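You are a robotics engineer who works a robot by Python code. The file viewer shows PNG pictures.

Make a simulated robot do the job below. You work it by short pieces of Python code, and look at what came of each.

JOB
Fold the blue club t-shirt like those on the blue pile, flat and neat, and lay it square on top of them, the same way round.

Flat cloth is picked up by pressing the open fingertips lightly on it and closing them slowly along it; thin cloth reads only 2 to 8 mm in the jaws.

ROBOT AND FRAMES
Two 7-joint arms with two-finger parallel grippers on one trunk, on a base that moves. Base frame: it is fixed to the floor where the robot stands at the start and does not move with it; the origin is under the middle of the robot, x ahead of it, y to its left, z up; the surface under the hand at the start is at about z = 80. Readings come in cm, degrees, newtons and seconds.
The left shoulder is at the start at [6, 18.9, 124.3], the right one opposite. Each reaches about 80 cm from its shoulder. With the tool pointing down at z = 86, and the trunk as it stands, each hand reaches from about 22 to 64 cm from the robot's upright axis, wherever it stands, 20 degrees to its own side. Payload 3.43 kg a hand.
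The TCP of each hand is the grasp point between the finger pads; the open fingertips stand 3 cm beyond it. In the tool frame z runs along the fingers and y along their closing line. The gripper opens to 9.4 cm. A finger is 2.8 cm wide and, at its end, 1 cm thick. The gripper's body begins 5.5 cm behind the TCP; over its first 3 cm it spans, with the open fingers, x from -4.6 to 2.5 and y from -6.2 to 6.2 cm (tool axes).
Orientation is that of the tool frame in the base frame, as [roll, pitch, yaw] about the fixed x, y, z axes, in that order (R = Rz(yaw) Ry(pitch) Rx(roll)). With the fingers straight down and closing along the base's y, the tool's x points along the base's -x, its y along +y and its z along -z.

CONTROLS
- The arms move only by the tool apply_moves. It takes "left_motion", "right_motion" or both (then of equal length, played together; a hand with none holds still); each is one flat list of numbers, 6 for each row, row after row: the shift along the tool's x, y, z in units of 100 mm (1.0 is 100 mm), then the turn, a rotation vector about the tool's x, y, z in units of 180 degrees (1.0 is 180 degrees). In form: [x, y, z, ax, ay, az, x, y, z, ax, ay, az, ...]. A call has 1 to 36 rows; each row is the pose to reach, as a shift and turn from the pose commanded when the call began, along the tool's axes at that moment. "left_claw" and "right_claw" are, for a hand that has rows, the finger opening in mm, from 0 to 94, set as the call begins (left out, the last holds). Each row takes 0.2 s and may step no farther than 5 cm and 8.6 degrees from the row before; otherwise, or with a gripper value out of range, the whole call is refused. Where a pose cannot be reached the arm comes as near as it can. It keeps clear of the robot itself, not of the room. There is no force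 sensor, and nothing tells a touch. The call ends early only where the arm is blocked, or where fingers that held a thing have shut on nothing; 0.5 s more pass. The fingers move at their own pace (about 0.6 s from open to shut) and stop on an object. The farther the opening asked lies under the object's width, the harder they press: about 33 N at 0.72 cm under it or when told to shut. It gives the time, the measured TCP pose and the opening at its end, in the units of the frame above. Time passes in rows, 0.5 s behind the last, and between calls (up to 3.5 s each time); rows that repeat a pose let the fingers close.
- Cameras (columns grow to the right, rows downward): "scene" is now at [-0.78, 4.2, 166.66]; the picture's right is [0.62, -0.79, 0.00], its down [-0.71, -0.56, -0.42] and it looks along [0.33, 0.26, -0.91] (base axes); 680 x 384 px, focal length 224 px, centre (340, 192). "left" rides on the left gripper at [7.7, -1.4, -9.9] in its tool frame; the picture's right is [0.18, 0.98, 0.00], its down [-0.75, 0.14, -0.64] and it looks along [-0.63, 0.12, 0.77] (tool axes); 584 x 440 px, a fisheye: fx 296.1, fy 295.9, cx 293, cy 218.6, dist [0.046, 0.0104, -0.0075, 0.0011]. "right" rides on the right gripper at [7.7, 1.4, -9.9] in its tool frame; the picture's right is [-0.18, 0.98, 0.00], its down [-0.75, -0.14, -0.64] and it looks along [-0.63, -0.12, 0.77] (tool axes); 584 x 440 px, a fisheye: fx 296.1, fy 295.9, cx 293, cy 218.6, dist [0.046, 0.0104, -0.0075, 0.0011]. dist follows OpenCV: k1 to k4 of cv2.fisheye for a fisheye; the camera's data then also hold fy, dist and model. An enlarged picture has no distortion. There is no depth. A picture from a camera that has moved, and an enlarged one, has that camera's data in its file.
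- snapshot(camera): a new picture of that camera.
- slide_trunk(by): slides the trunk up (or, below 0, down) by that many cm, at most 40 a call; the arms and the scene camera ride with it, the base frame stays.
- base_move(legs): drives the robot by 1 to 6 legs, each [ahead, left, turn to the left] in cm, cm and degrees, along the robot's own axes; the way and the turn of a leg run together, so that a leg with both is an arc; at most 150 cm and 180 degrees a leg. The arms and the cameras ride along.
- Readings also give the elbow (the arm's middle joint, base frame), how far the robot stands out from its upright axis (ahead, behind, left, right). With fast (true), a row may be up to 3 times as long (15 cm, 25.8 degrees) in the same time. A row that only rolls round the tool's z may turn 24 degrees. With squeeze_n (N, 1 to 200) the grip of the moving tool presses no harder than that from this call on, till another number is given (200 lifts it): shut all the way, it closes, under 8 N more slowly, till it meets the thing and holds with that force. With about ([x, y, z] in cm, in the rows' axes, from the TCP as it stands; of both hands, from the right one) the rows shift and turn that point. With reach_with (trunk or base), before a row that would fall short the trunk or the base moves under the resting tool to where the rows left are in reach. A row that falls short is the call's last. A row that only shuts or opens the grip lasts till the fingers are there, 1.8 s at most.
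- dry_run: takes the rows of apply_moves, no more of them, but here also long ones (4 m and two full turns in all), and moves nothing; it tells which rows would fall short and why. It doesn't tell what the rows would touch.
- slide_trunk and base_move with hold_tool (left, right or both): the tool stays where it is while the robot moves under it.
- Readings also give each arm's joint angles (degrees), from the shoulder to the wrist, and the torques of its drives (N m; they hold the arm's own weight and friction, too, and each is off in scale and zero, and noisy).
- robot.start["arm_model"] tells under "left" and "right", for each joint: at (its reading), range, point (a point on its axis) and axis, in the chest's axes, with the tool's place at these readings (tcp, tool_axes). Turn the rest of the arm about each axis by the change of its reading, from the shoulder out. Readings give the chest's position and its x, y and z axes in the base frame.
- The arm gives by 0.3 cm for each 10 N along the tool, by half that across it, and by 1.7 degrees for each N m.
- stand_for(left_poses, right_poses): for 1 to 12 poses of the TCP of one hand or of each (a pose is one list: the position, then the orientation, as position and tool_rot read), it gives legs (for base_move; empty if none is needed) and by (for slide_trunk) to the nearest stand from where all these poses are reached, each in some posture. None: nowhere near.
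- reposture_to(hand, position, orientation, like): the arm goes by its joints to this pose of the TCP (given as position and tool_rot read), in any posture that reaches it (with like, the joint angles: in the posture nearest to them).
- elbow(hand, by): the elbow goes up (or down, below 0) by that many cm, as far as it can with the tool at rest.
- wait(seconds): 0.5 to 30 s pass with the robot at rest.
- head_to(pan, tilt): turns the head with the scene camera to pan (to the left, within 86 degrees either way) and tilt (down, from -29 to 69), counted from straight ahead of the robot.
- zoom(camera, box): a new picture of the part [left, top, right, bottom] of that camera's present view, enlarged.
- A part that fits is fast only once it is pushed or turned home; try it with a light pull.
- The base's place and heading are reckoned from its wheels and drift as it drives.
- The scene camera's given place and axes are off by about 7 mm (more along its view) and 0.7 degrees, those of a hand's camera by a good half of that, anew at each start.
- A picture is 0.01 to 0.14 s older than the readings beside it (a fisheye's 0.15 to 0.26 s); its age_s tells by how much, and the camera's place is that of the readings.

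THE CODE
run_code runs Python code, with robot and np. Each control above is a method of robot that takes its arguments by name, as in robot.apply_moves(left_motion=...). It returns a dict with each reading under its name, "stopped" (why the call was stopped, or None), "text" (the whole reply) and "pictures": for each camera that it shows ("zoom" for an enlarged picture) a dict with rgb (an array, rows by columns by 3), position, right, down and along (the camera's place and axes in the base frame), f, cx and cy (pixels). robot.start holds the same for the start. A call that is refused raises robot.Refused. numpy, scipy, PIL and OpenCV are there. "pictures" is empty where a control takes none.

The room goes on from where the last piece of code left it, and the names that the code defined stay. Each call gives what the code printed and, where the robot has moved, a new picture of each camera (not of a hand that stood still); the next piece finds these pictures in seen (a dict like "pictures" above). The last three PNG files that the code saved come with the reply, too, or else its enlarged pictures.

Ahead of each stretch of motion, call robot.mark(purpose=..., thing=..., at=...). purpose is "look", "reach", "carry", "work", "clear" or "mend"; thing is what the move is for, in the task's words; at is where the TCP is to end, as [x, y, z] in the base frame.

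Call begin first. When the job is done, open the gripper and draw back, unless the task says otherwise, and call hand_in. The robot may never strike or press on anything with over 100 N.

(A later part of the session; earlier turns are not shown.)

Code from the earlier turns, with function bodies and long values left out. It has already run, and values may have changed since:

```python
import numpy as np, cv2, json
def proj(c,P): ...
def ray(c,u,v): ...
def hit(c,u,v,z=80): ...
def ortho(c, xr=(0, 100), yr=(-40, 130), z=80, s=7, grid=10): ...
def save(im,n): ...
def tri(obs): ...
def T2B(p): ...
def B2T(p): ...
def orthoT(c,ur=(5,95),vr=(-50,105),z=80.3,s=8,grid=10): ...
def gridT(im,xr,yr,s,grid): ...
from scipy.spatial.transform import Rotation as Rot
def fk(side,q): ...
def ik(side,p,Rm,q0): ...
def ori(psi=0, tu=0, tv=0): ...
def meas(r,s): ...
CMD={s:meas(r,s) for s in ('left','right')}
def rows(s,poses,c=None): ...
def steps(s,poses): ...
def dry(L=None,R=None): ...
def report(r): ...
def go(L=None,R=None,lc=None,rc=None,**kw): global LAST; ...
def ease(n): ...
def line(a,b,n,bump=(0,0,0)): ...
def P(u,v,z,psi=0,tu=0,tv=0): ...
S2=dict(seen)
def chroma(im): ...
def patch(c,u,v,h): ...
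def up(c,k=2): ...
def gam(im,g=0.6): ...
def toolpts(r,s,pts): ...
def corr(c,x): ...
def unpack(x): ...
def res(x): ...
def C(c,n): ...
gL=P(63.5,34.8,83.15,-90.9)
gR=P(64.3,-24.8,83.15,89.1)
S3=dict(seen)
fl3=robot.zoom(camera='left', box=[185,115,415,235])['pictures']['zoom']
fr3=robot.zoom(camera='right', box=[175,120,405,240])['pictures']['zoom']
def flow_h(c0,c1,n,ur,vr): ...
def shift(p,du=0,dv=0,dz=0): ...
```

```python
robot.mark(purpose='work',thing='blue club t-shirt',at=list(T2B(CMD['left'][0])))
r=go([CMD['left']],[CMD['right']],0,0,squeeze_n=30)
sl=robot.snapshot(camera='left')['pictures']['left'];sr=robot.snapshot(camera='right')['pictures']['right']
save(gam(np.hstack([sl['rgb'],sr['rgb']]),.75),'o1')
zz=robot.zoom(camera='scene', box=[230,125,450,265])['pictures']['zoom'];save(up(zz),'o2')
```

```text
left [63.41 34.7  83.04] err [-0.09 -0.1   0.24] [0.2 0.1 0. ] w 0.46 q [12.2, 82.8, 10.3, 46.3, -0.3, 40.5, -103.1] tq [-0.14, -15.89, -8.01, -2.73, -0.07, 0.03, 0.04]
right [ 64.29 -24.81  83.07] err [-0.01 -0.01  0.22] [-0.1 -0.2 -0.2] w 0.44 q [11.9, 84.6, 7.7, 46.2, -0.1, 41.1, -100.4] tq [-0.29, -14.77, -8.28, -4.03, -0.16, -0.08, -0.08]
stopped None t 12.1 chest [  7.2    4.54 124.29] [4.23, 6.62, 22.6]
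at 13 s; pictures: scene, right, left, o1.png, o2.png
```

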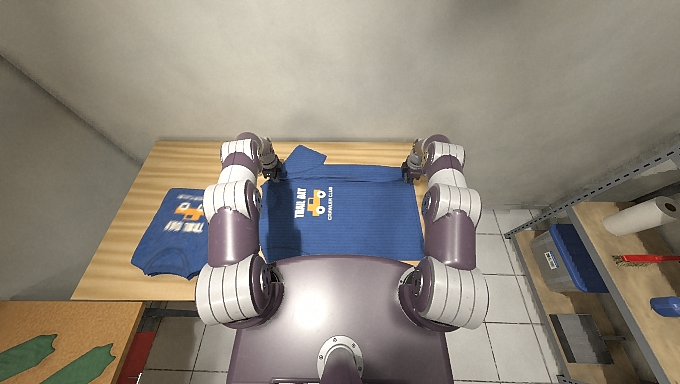

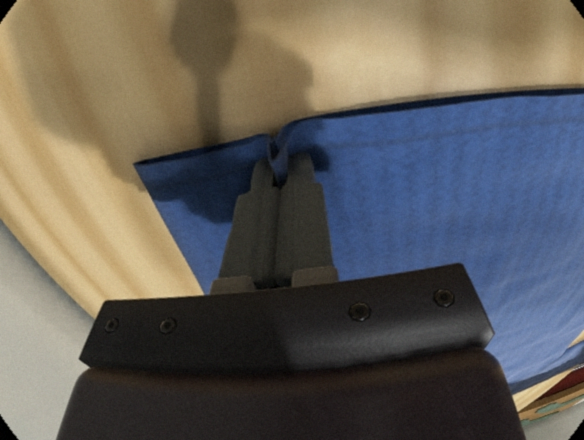

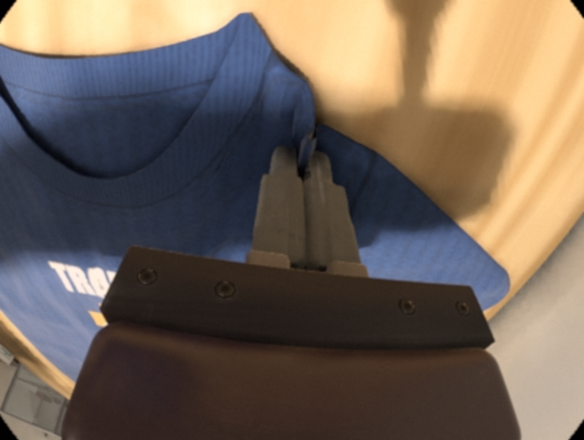

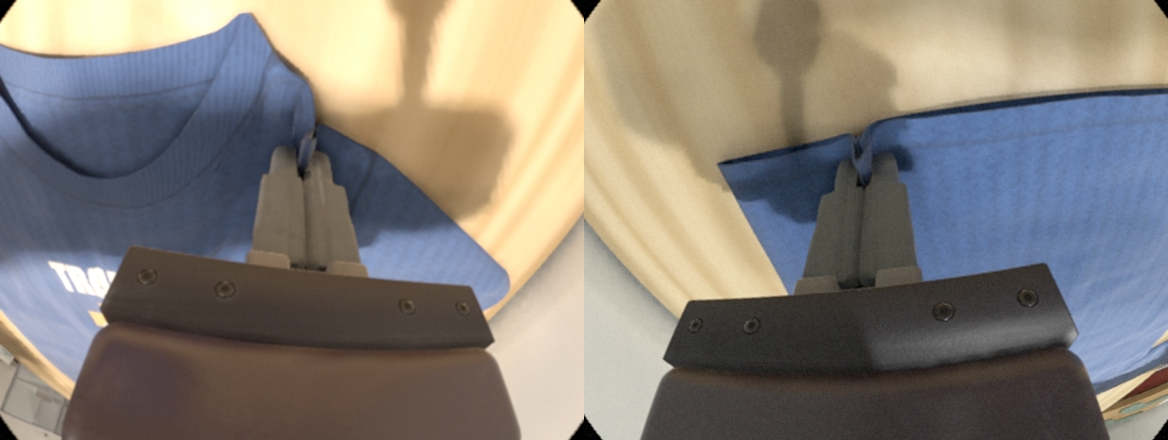

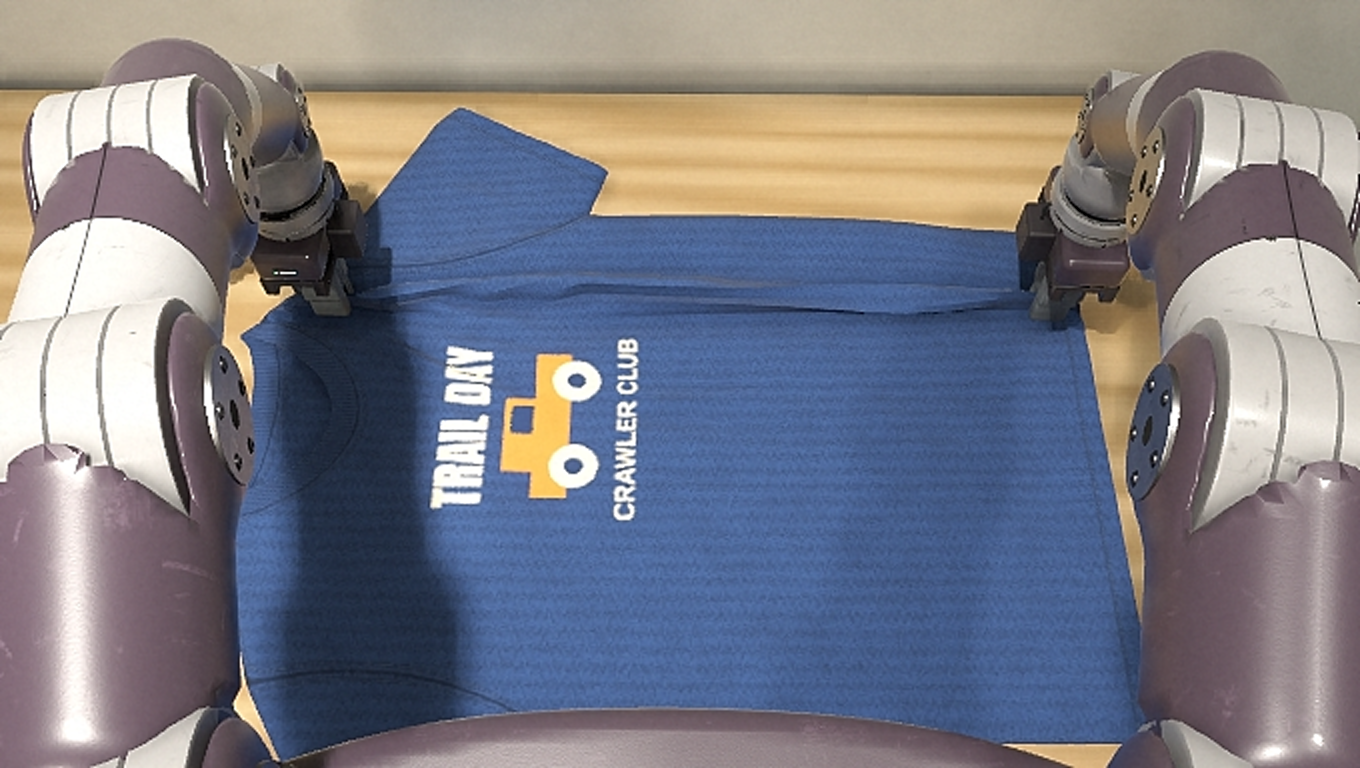

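```python
S4=dict(seen)
a=robot.zoom(camera='left', box=[250,90,370,210])['pictures']['zoom']
b=robot.zoom(camera='right', box=[220,100,340,220])['pictures']['zoom']
save(gam(np.hstack([a['rgb'],b['rgb']])),'o1')
save(orthoT(C(zz,'scene'),ur=(22,92),vr=(-45,55),s=12,grid=5),'o2')
save(np.hstack([orthoT(C(S4['left'],'left'),ur=(45,88),vr=(15,50),s=15,grid=5),orthoT(C(S4['right'],'right'),ur=(45,88),vr=(-40,-5),s=15,grid=5)]),'o3')
```

```text
at 14 s; pictures: o1.png, o2.png, o3.png
```

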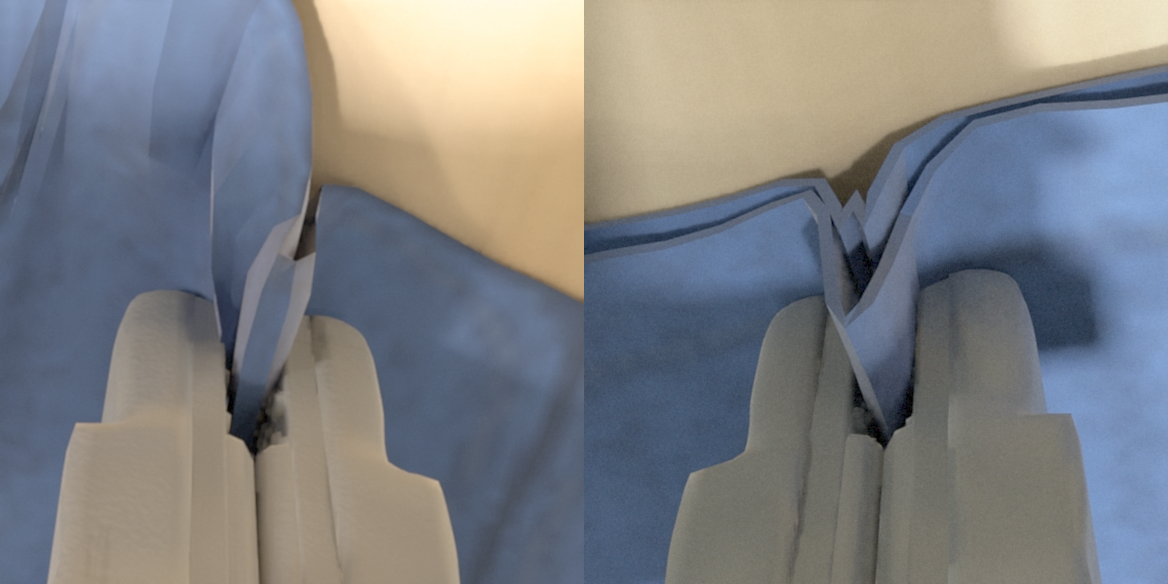

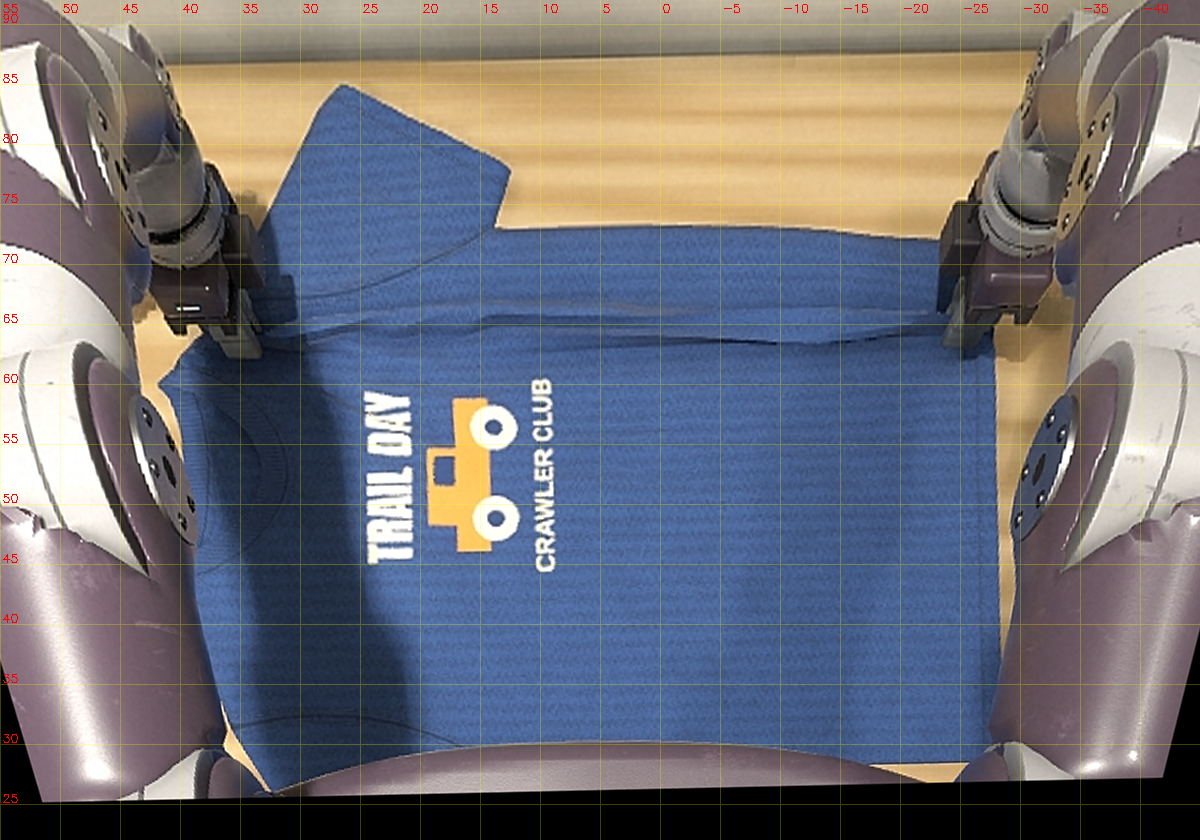

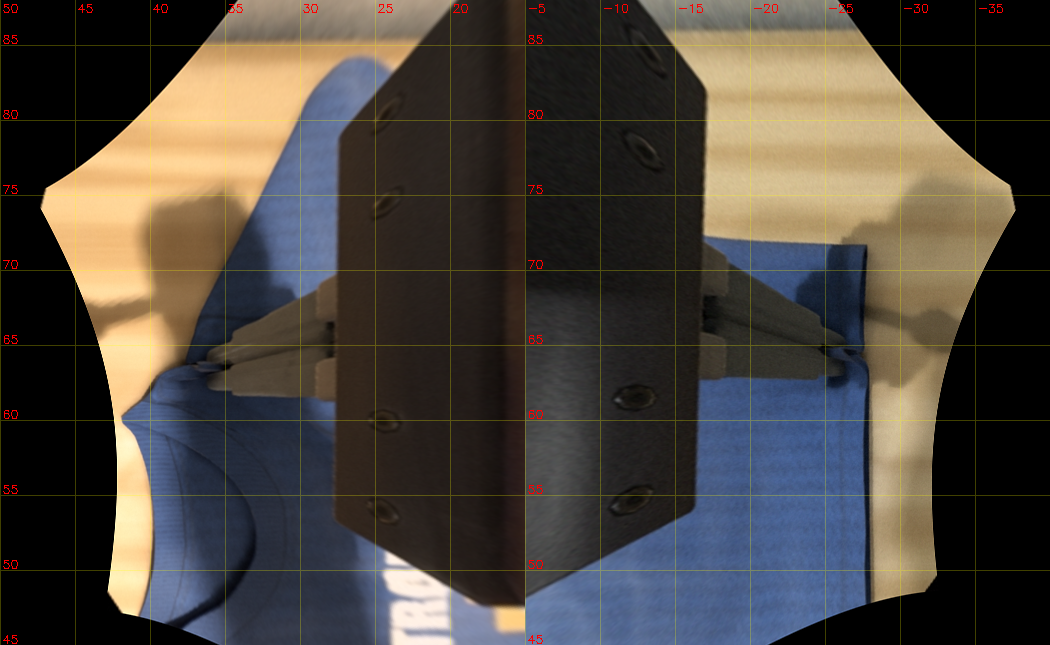

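```python
robot.mark(purpose='work',thing='blue club t-shirt',at=list(T2B([42.5,35,107.5])))
tL=P(42.5,35.0,107.5,-90.9);tR=P(43.3,-25.0,107.5,89.1)
L=line(CMD['left'],tL,14,(1.5,0,1.0));R=line(CMD['right'],tR,14,(1.5,0,1.0))
r=go(L,R)
def look(name='o1',box=[230,125,450,265]):
    z=robot.zoom(camera='scene', box=box)['pictures']['zoom'];save(up(z),name);return z
zz=look()
```

```text
left [ 42.36  34.83 107.62] err [-0.14 -0.17  0.12] [0.1 0.1 0. ] w 0.46 q [20.8, 10.8, 27.6, 113.0, -0.3, 28.7, -111.7] tq [-0.05, -10.47, -8.24, -2.85, -0.17, -0.01, 0.12]
right [ 43.18 -25.05 107.52] err [-0.12 -0.05  0.02] [-0.  -0.2 -0.2] w 0.44 q [20.0, 12.7, 25.0, 114.0, 0.2, 28.1, -108.9] tq [-0.33, -8.88, -8.08, -4.2, -0.26, 0.04, -0.11]
stopped None t 16.8 chest [  7.07   4.51 124.3 ] [4.23, 6.62, 22.6]
at 17 s; pictures: scene, right, left, o1.png
```

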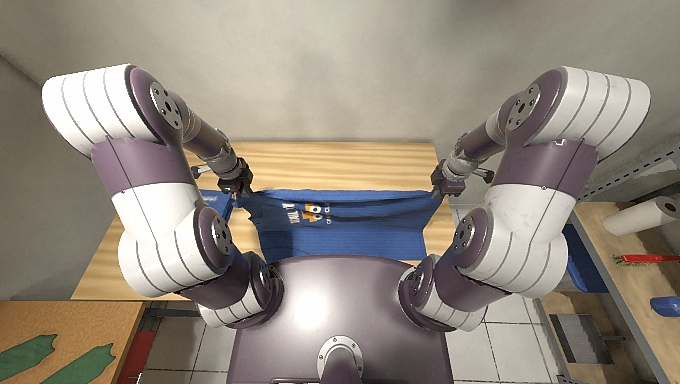

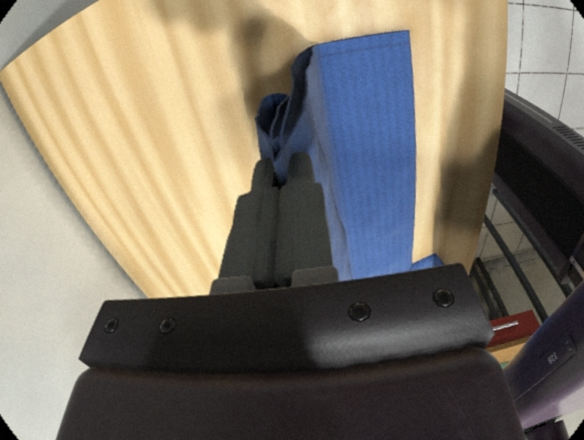

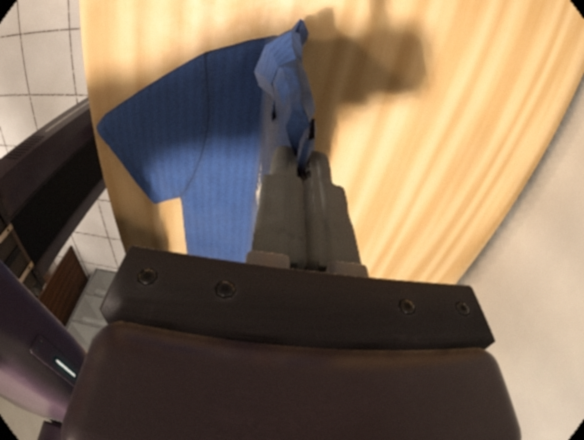

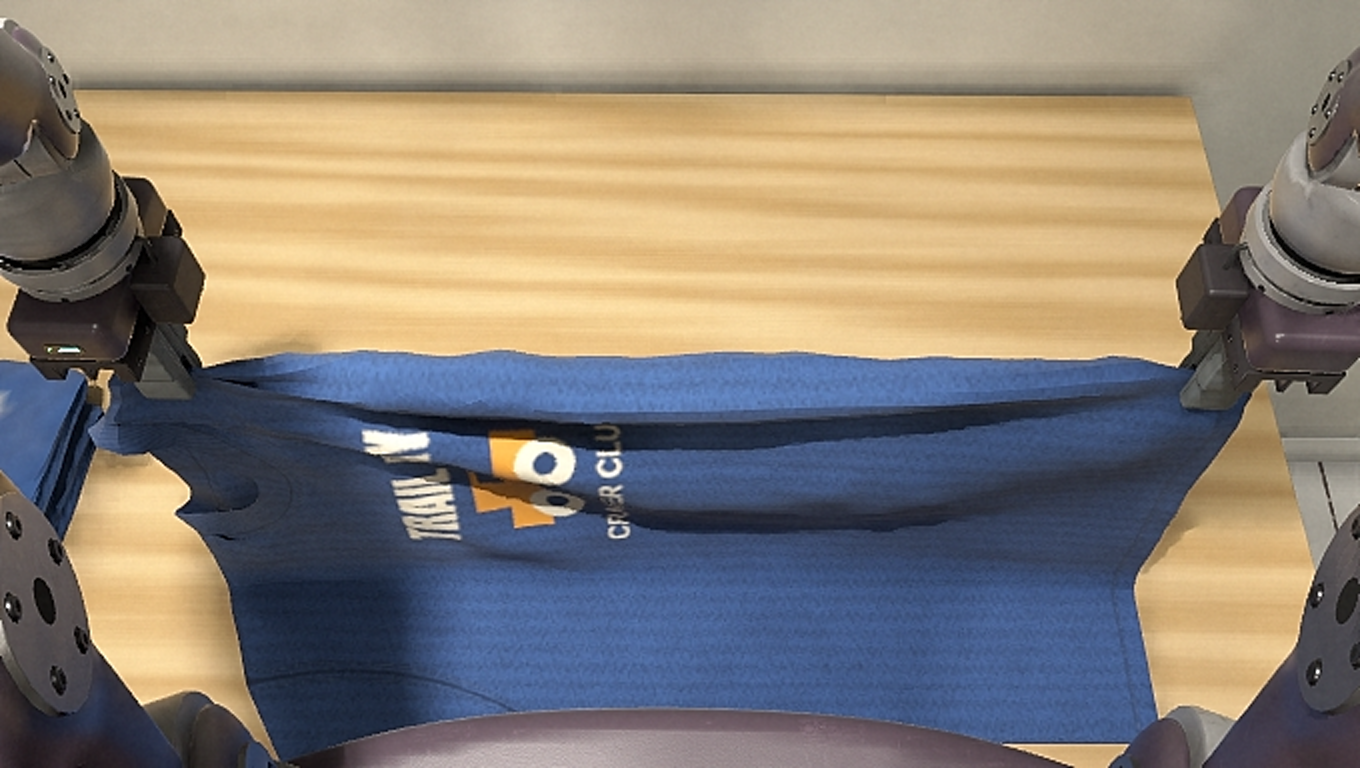

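```python
S5=dict(seen)
a=robot.zoom(camera='left', box=[200,0,420,270])['pictures']['zoom']
b=robot.zoom(camera='right', box=[200,20,420,290])['pictures']['zoom']
save(gam(np.hstack([a['rgb'],b['rgb']]),.8),'o1')
```

```text
at 18 s; pictures: o1.png
```

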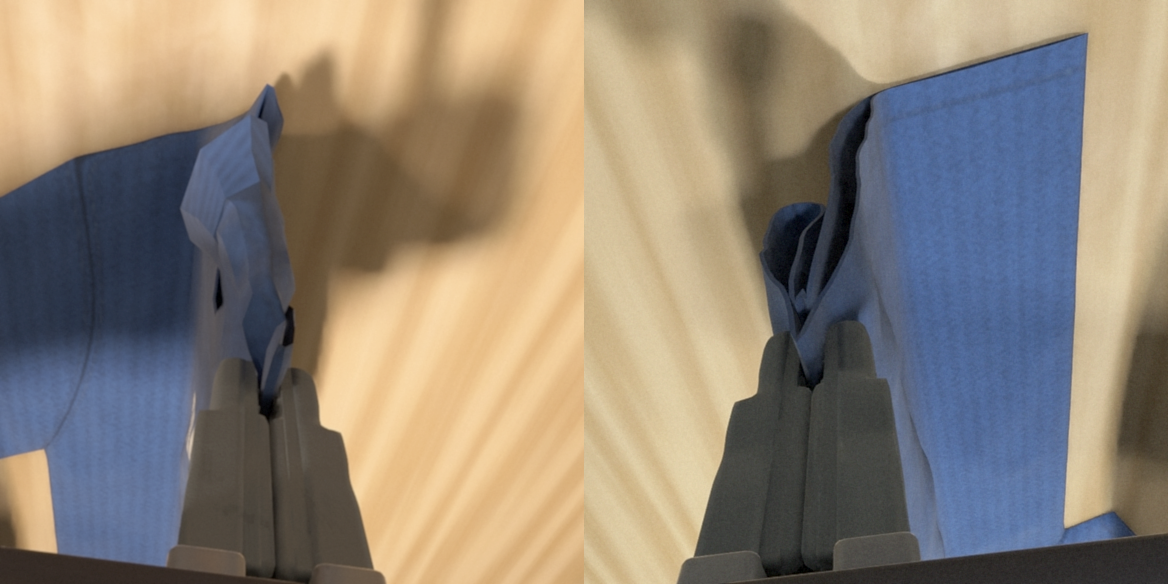

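```python
from scipy.interpolate import PchipInterpolator
def path(start,keys,n):
    # keys: list of poses; smooth path with eased timing by arc length
    pts=np.array([start[0]]+[k[0] for k in keys]);rv=np.array([np.zeros(3)]+[Rot.from_matrix(k[1]@start[1].T).as_rotvec() for k in keys])
    d=np.r_[0,np.cumsum(np.linalg.norm(np.diff(pts,axis=0),axis=1)+1e-3)];d/=d[-1]
    fp=PchipInterpolator(d,pts);fr_=PchipInterpolator(d,rv)
    return [(fp(t),Rot.from_rotvec(fr_(t)).as_matrix()@start[1]) for t in ease(n)]
robot.mark(purpose='work',thing='blue club t-shirt',at=list(T2B([63.8,35.2,83.9])))
kk=[(46.0,105.8),(55,94.5),(61.5,86.3),(63.8,83.9)]
L=path(CMD['left'],[P(u,35.25,z,-90.9) for u,z in kk],18);R=path(CMD['right'],[P(u+.8,-25.25,z,89.1) for u,z in kk],18)
r=go(L,R);zz=look()
```

```text
left [63.67 35.14 84.04] err [-0.13 -0.11  0.14] [ 0.1 -0.   0.1] w 0.46 q [12.7, 80.8, 11.5, 46.4, -0.1, 41.1, -103.7] tq [0.6, -18.9, -9.64, -3.3, -0.12, -0.15, 0.04]
right [ 64.57 -25.32  83.96] err [-0.03 -0.07  0.06] [-0.  -0.1 -0.2] w 0.44 q [12.4, 83.0, 8.9, 45.6, 0.1, 42.2, -101.1] tq [0.82, -18.06, -9.49, -4.71, -0.29, -0.19, -0.13]
stopped None t 22.3 chest [  7.35   4.54 124.32] [4.23, 6.62, 22.6]
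at 23 s; pictures: scene, right, left, o1.png
```

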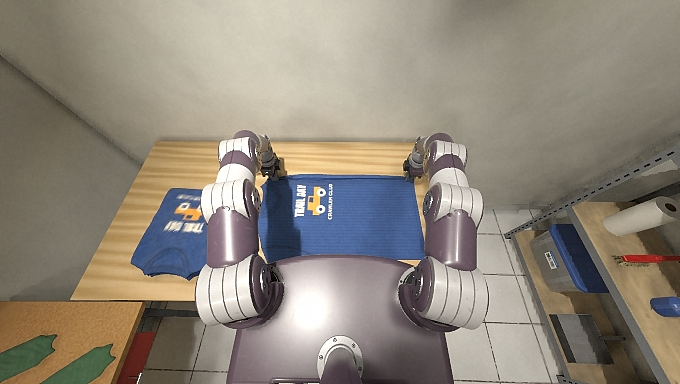

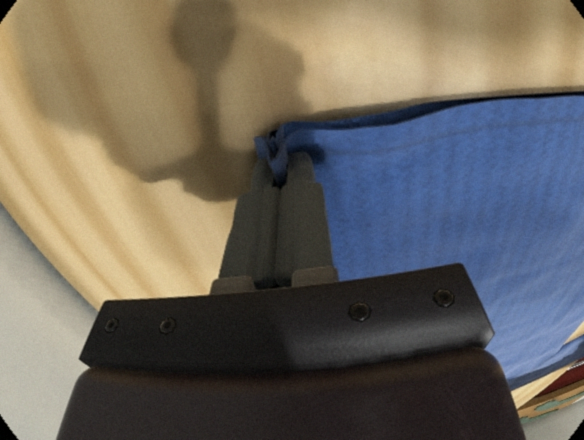

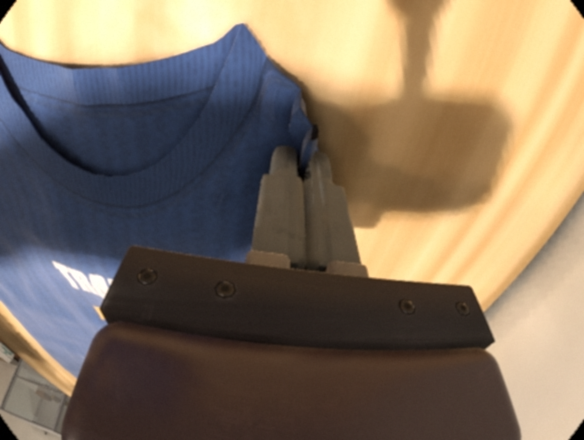

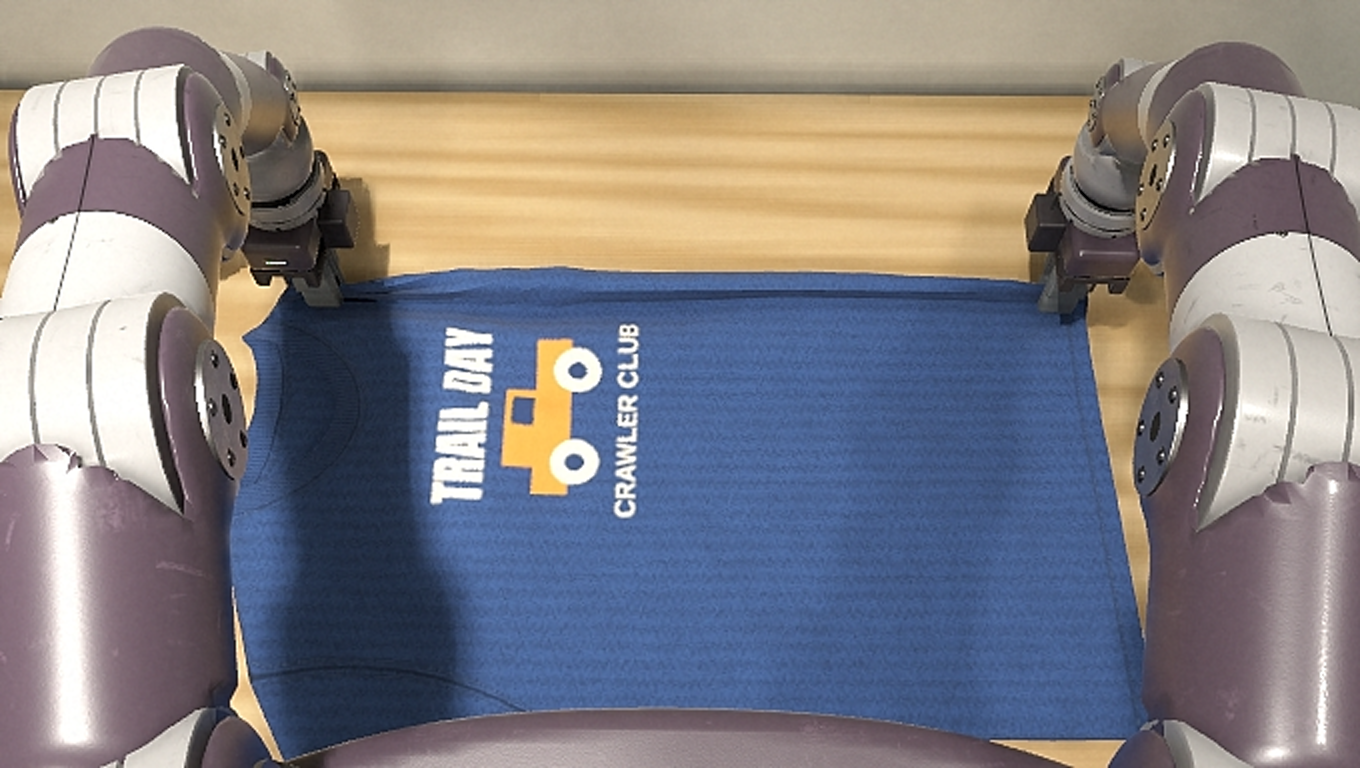

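```python
robot.mark(purpose='clear',thing='blue club t-shirt',at=list(T2B([66,35.2,88])))
r=go([shift(CMD['left'],.3,-.15,.2)],[shift(CMD['right'],.3,.15,.2)],40,40)
def hz(name='o2',bl=[220,60,390,230],br=[190,70,360,240]):
    a=robot.zoom(camera='left', box=bl)['pictures']['zoom']
    b=robot.zoom(camera='right', box=br)['pictures']['zoom']
    save(gam(np.hstack([a['rgb'],b['rgb']]),.7),name);return a,b
zz=look();hz();
```

```text
left [64.03 34.99 84.25] err [-0.07 -0.11  0.15] [0.1 0.1 0.1] w 3.95 q [12.4, 81.4, 10.8, 45.6, -0.2, 42.2, -103.4] tq [-0.03, -18.84, -9.82, -3.52, 0.01, 0.03, 0.07]
right [ 64.86 -25.19  84.16] err [-0.04 -0.09  0.06] [-0.  -0.1 -0.2] w 4.04 q [12.2, 83.4, 8.5, 45.0, 0.0, 42.9, -100.8] tq [-0.1, -17.8, -9.54, -4.63, -0.07, 0.06, -0.17]
stopped None t 24.0 chest [  7.35   4.54 124.31] [4.23, 6.62, 22.6]
at 24 s; pictures: scene, right, left, o1.png, o2.png
```

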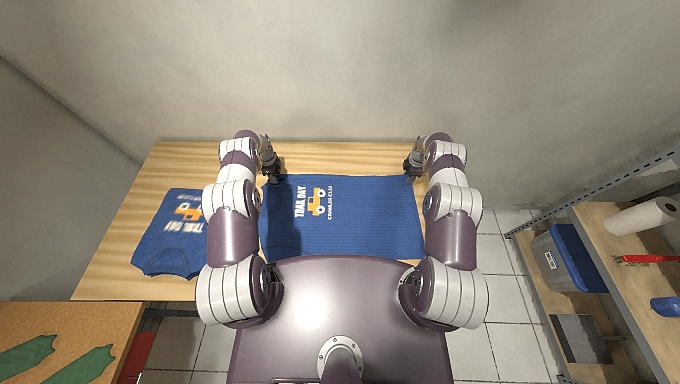

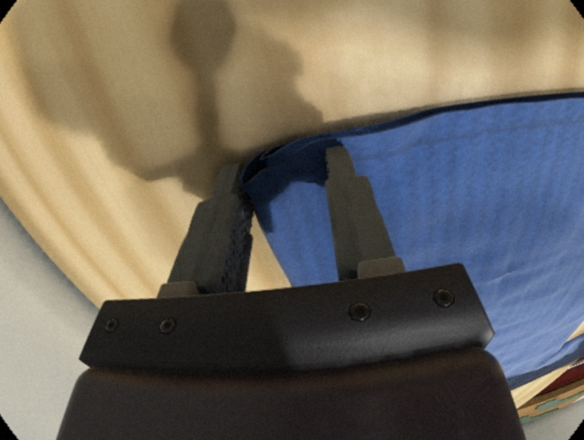

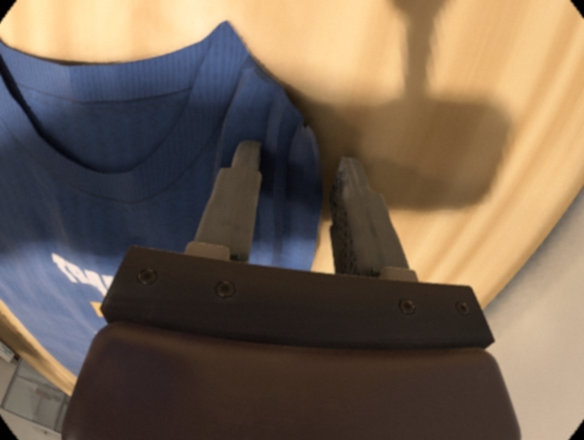

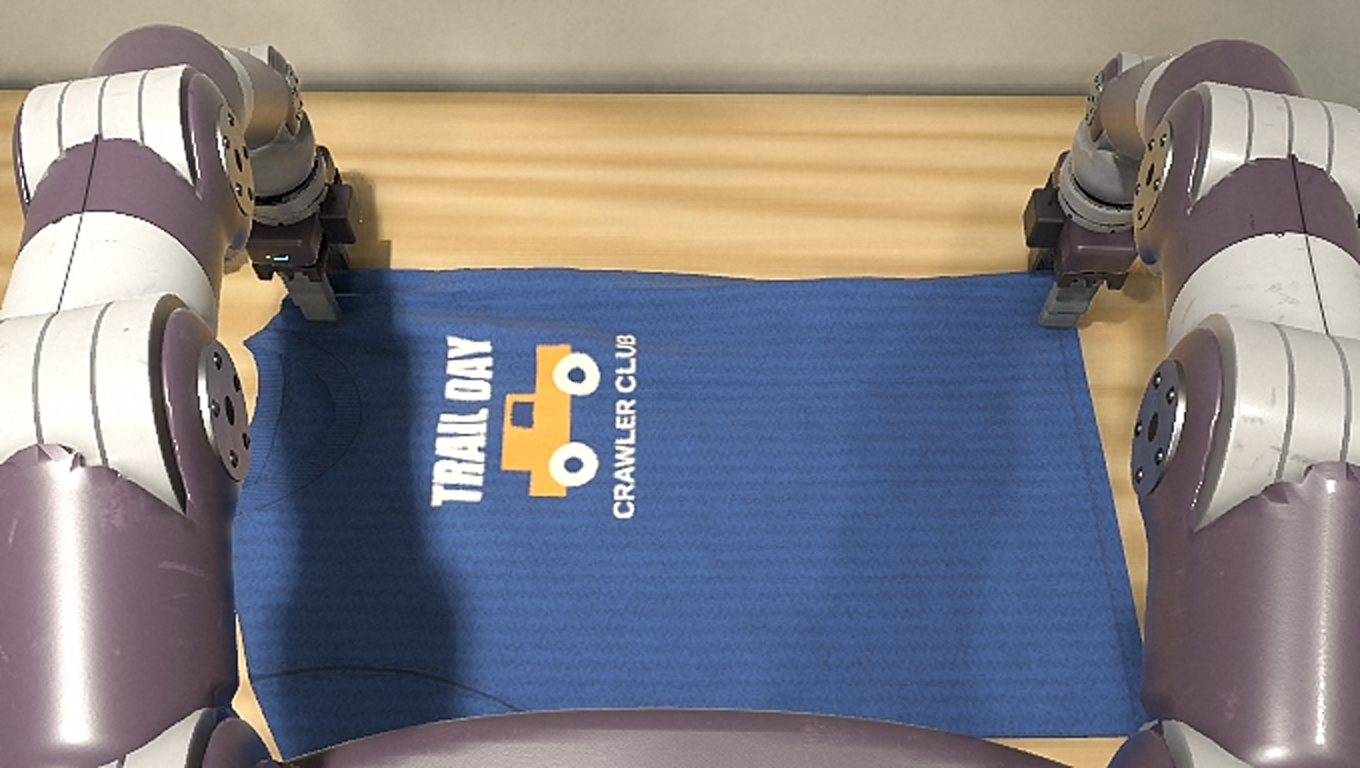

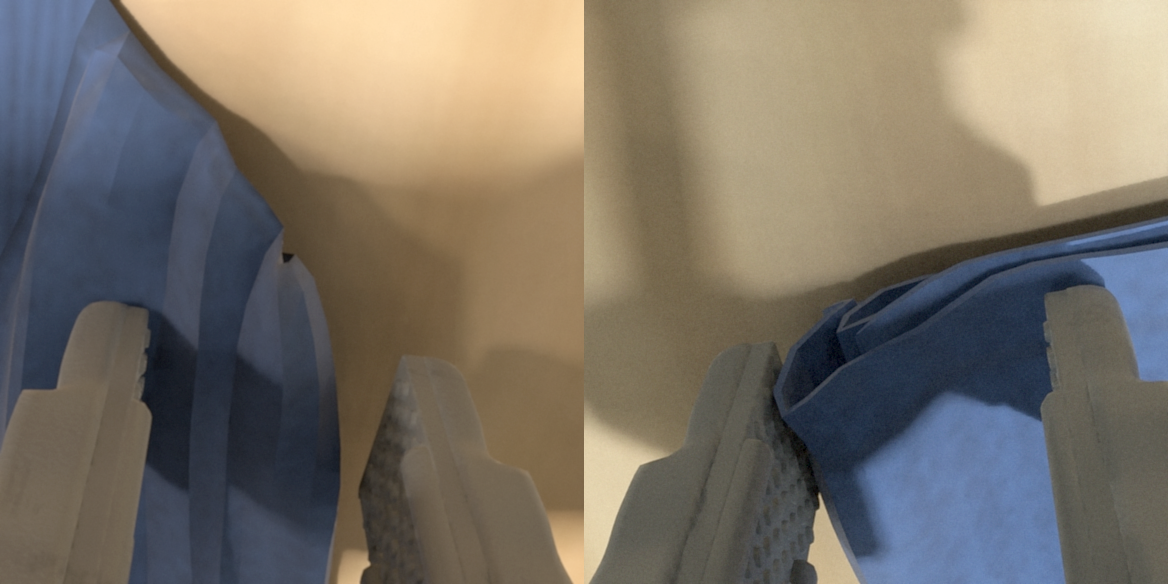

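```python
r=go([shift(CMD['left'],.8,0,1.2),shift(CMD['left'],.8,0,3.5)],[shift(CMD['right'],.8,0,1.2),shift(CMD['right'],.8,0,3.5)])
robot.mark(purpose='reach',thing='blue club t-shirt',at=list(T2B([38,34.6,83.1])))
L=line(CMD['left'],P(38.2,34.6,88.5,-90.9),9,(0,0,3));R=line(CMD['right'],P(39,-24.8,88.5,89.1),9,(0,0,3))
r=go(L,R,72,72)
zz=look()
S6={k:robot.snapshot(camera=k)['pictures'][k] for k in ('left','right')}
save(orthoT(C(zz,'scene'),ur=(22,80),vr=(-45,55),s=12,grid=5),'o2')
save(np.hstack([orthoT(C(S6['left'],'left'),ur=(12,72),vr=(10,50),s=14,grid=5),orthoT(C(S6['right'],'right'),ur=(12,72),vr=(-40,0),s=14,grid=5)]),'o3')
```

```text
left [64.82 35.03 87.69] err [-0.08 -0.07  0.09] [0.1 0.1 0.1] w 3.95 q [12.3, 76.7, 10.7, 48.0, -0.2, 44.5, -103.2] tq [-0.34, -18.84, -10.16, -3.93, -0.03, 0.05, 0.08]
right [ 65.7  -25.21  87.62] err [-0.   -0.11  0.02] [-0.  -0.1 -0.2] w 4.04 q [12.1, 78.8, 8.2, 47.3, 0.0, 45.4, -100.6] tq [-0.22, -17.58, -9.88, -4.99, -0.04, 0.12, -0.12]
stopped None t 25.0 chest [  7.38   4.54 124.31] [4.23, 6.62, 22.6]
left [38.02 34.47 88.65] err [-0.18 -0.13  0.15] [-0.  -0.1  0.1] w 7.15 q [23.6, 35.4, 45.2, 102.8, -1.3, -3.6, -113.4] tq [-0.37, -11.97, -6.49, -0.65, 0.05, 0.11, 0.07]
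right [ 38.93 -24.86  88.57] err [-0.07 -0.06  0.07] [ 0.1 -0.  -0.2] w 7.24 q [22.7, 37.2, 42.7, 103.4, -2.9, -3.3, -108.5] tq [-0.47, -11.37, -6.24, -1.44, -0.01, 0.13, -0.19]
stopped None t 27.4 chest [  7.16   4.53 124.32] [4.23, 6.62, 22.6]
at 27 s; pictures: scene, right, left, o1.png, o2.png, o3.png
```

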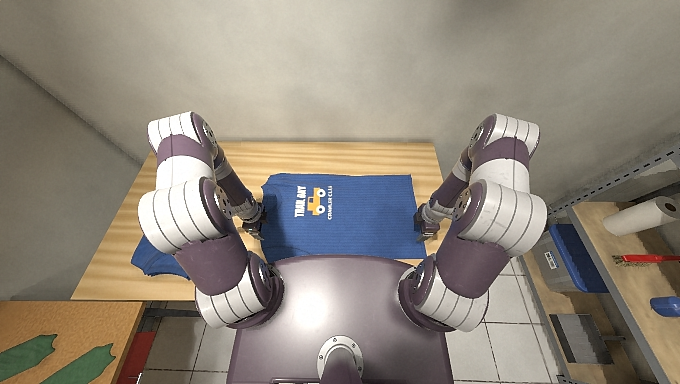

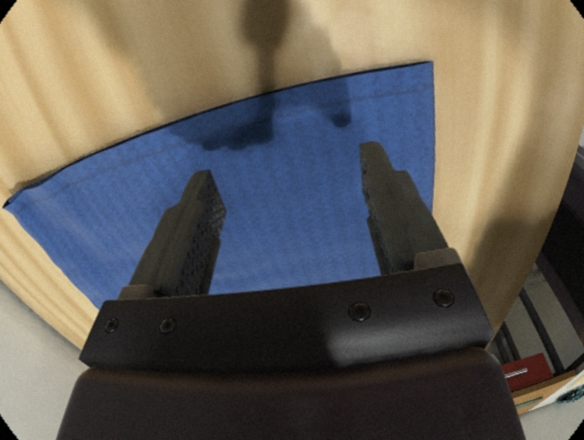

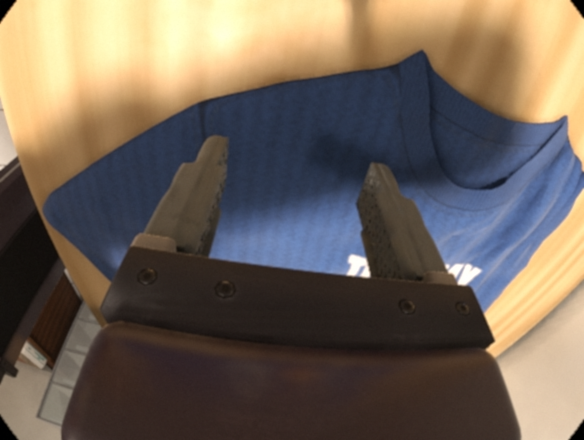

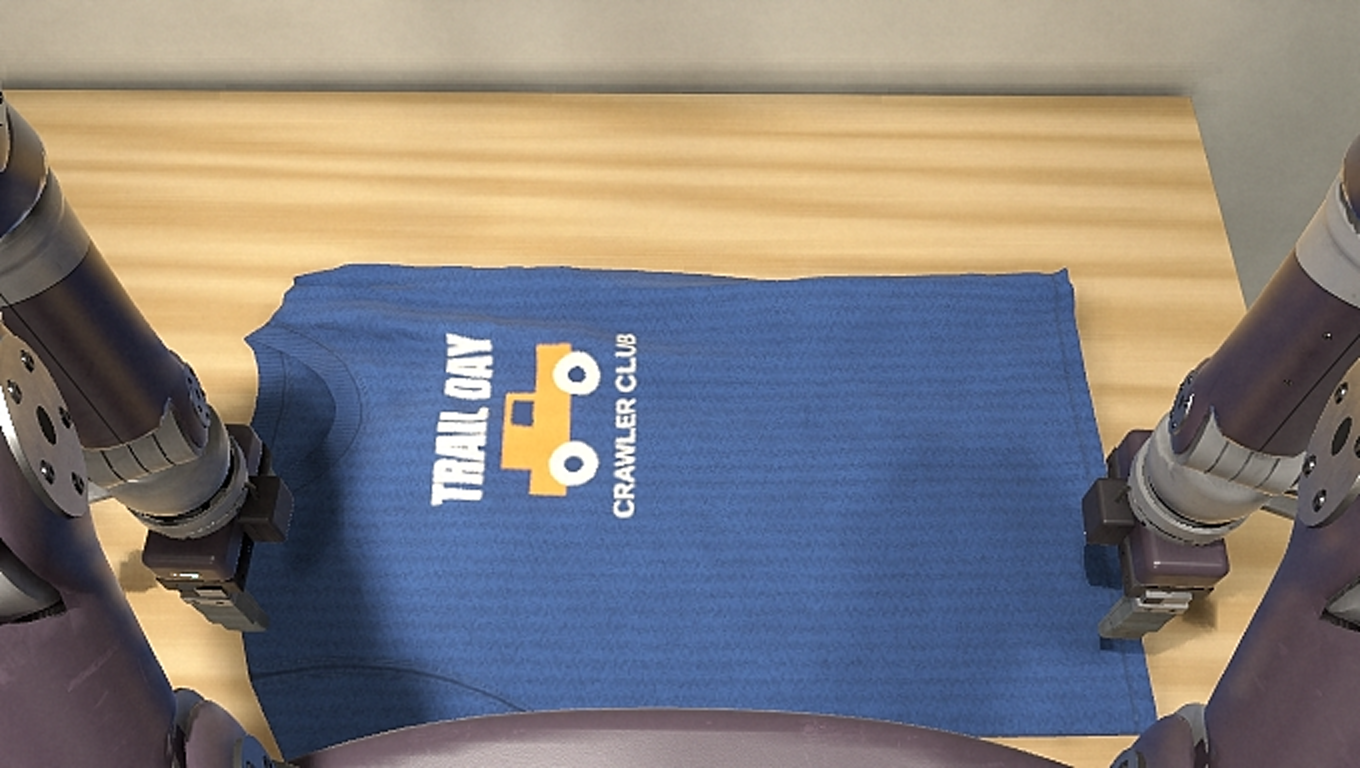

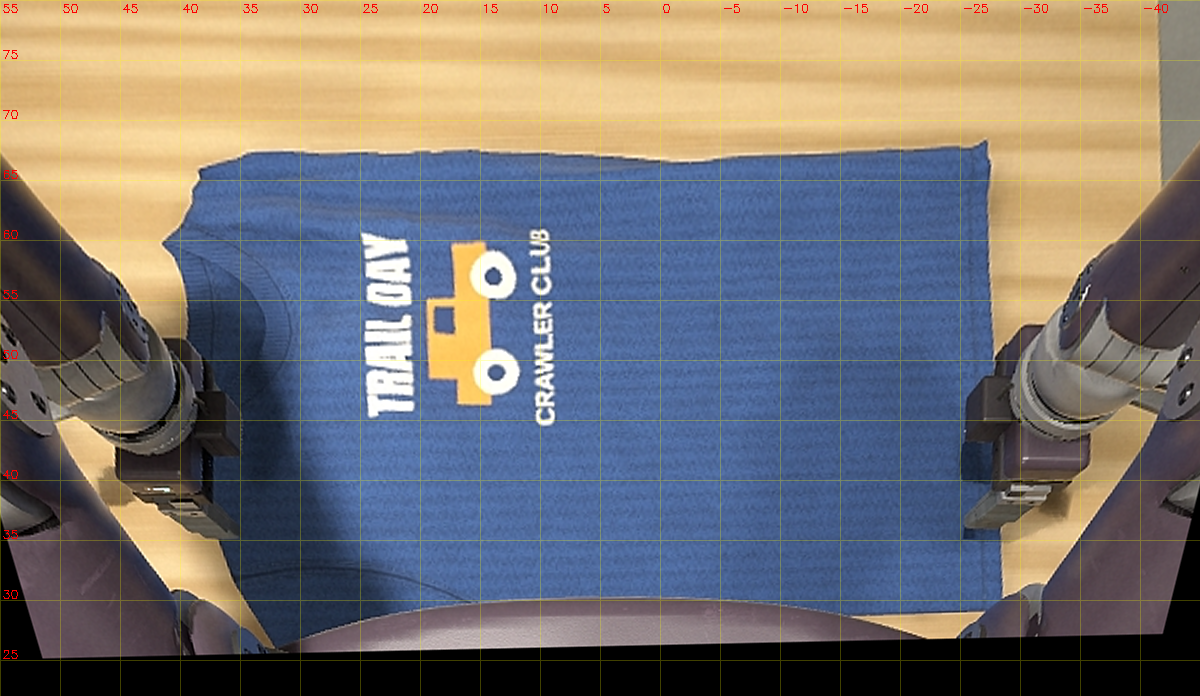

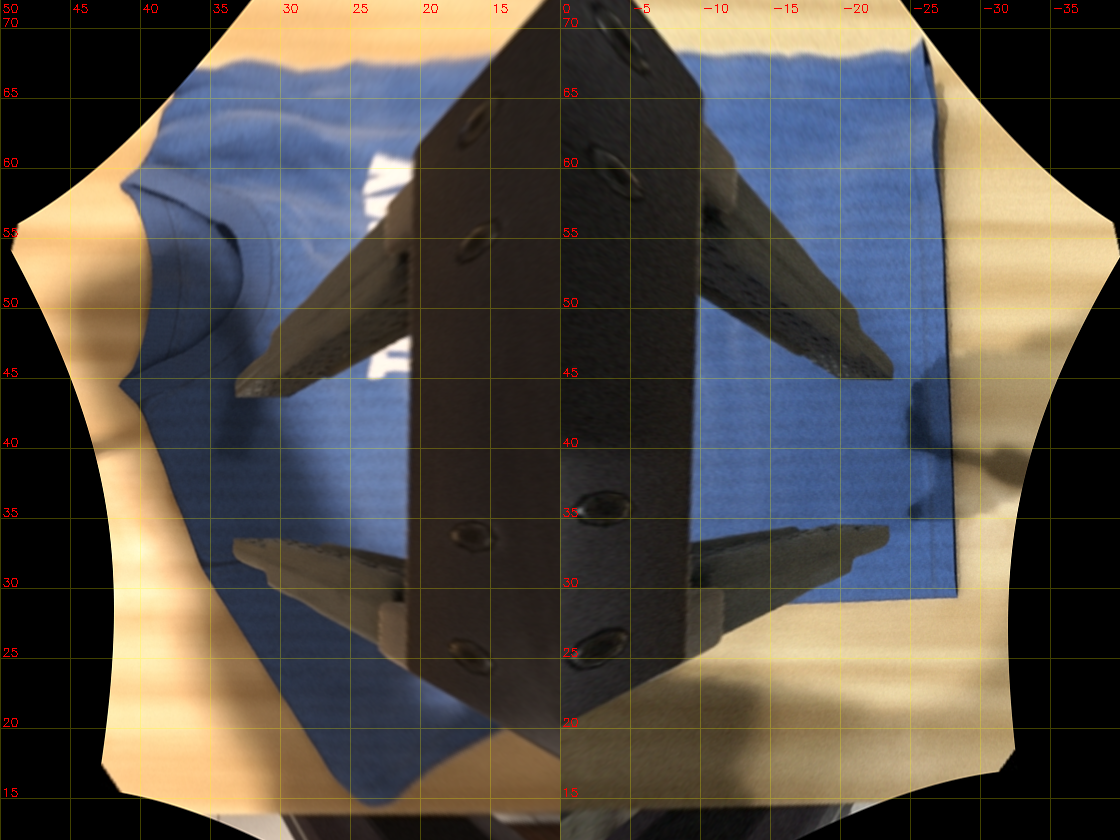

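```python
gL=P(38.3,34.5,82.85,-90.9);gR=P(39.9,-24.9,82.9,89.1)
r=go(line(CMD['left'],gL,6),line(CMD['right'],gR,6))
hz('o1',[185,115,415,235],[175,120,405,240]);
```

```text
left [38.14 34.42 83.18] err [-0.16 -0.08  0.33] [-0.1  0.   0. ] w 7.15 q [23.3, 46.5, 46.5, 93.6, -0.6, -6.6, -113.8] tq [0.28, -10.28, -4.48, 0.27, 0.03, -0.01, 0.06]
right [ 39.78 -24.96  83.13] err [-0.12 -0.06  0.23] [ 0.1 -0.  -0.2] w 7.24 q [22.2, 48.4, 43.5, 93.3, -1.7, -5.1, -109.2] tq [-0.53, -9.3, -4.83, -0.95, 0.01, 0.09, -0.18]
stopped None t 29.0 chest [  7.08   4.53 124.35] [4.23, 6.62, 22.6]
at 30 s; pictures: scene, right, left, o1.png
```

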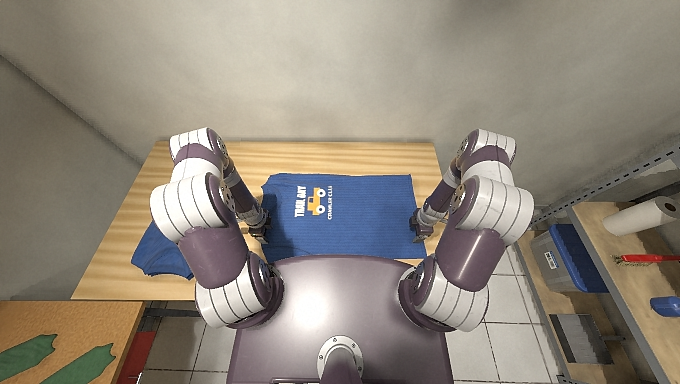

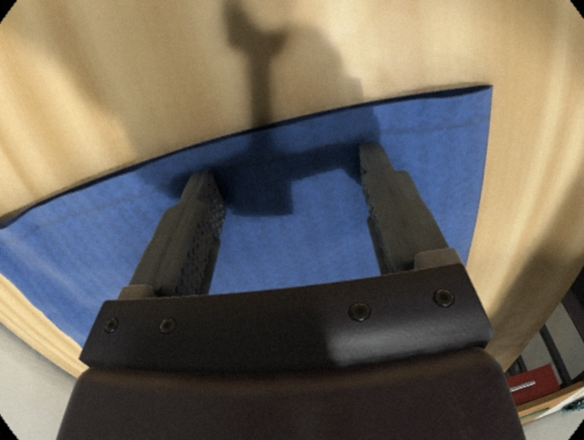

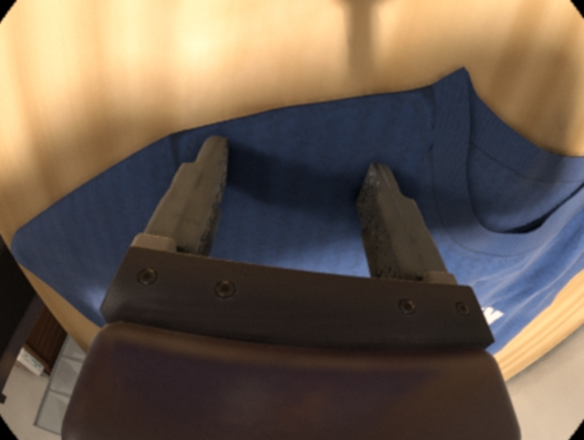

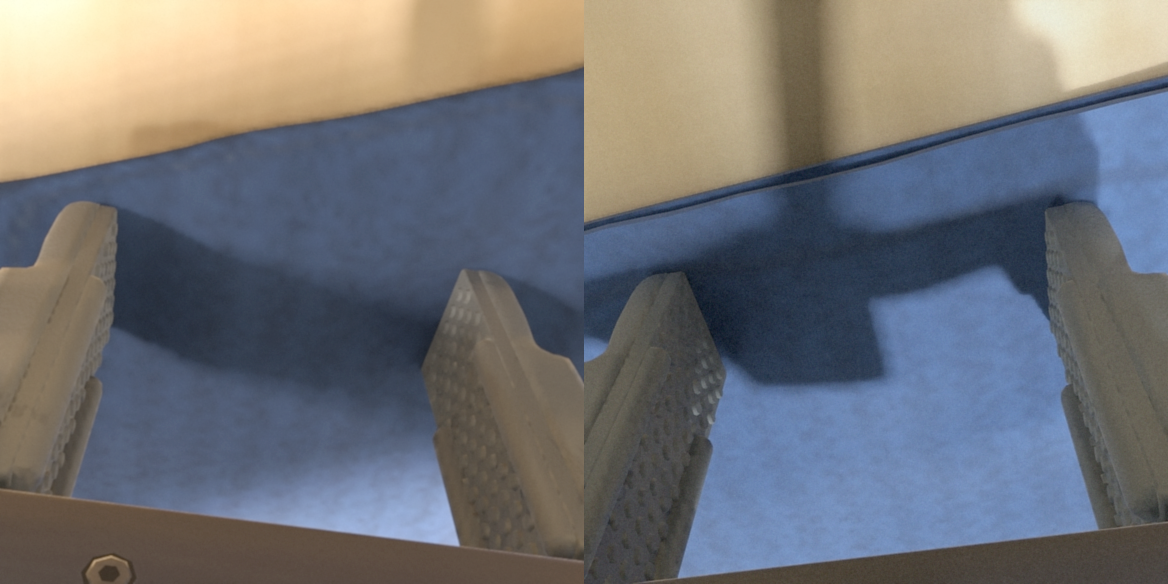

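```python
robot.mark(purpose='work',thing='blue club t-shirt',at=list(T2B(CMD['left'][0])))
r=go([CMD['left']],[CMD['right']],0,0,squeeze_n=30)
hz('o1',[250,90,370,210],[220,100,340,220])
zz=robot.zoom(camera='scene', box=[230,125,450,265])['pictures']['zoom']
save(orthoT(C(zz,'scene'),ur=(22,80),vr=(-45,55),s=12,grid=5),'o2')
```

```text
left [38.2  34.4  83.17] err [-0.1  -0.1   0.32] [-0.  -0.1 -0.1] w 0.68 q [23.1, 46.1, 47.0, 93.4, -0.2, -6.7, -114.3] tq [0.09, -10.92, -5.02, 0.07, 0.01, -0.02, 0.09]
right [ 39.82 -24.97  83.14] err [-0.08 -0.07  0.24] [ 0.2 -0.   0.1] w 0.6 q [22.2, 48.2, 43.5, 93.2, -2.1, -4.9, -109.0] tq [-0.02, -10.12, -4.96, -0.82, -0.05, 0.05, -0.16]
stopped None t 35.3 chest [  7.1    4.53 124.32] [4.23, 6.62, 22.6]
at 35 s; pictures: scene, right, left, o1.png, o2.png
```

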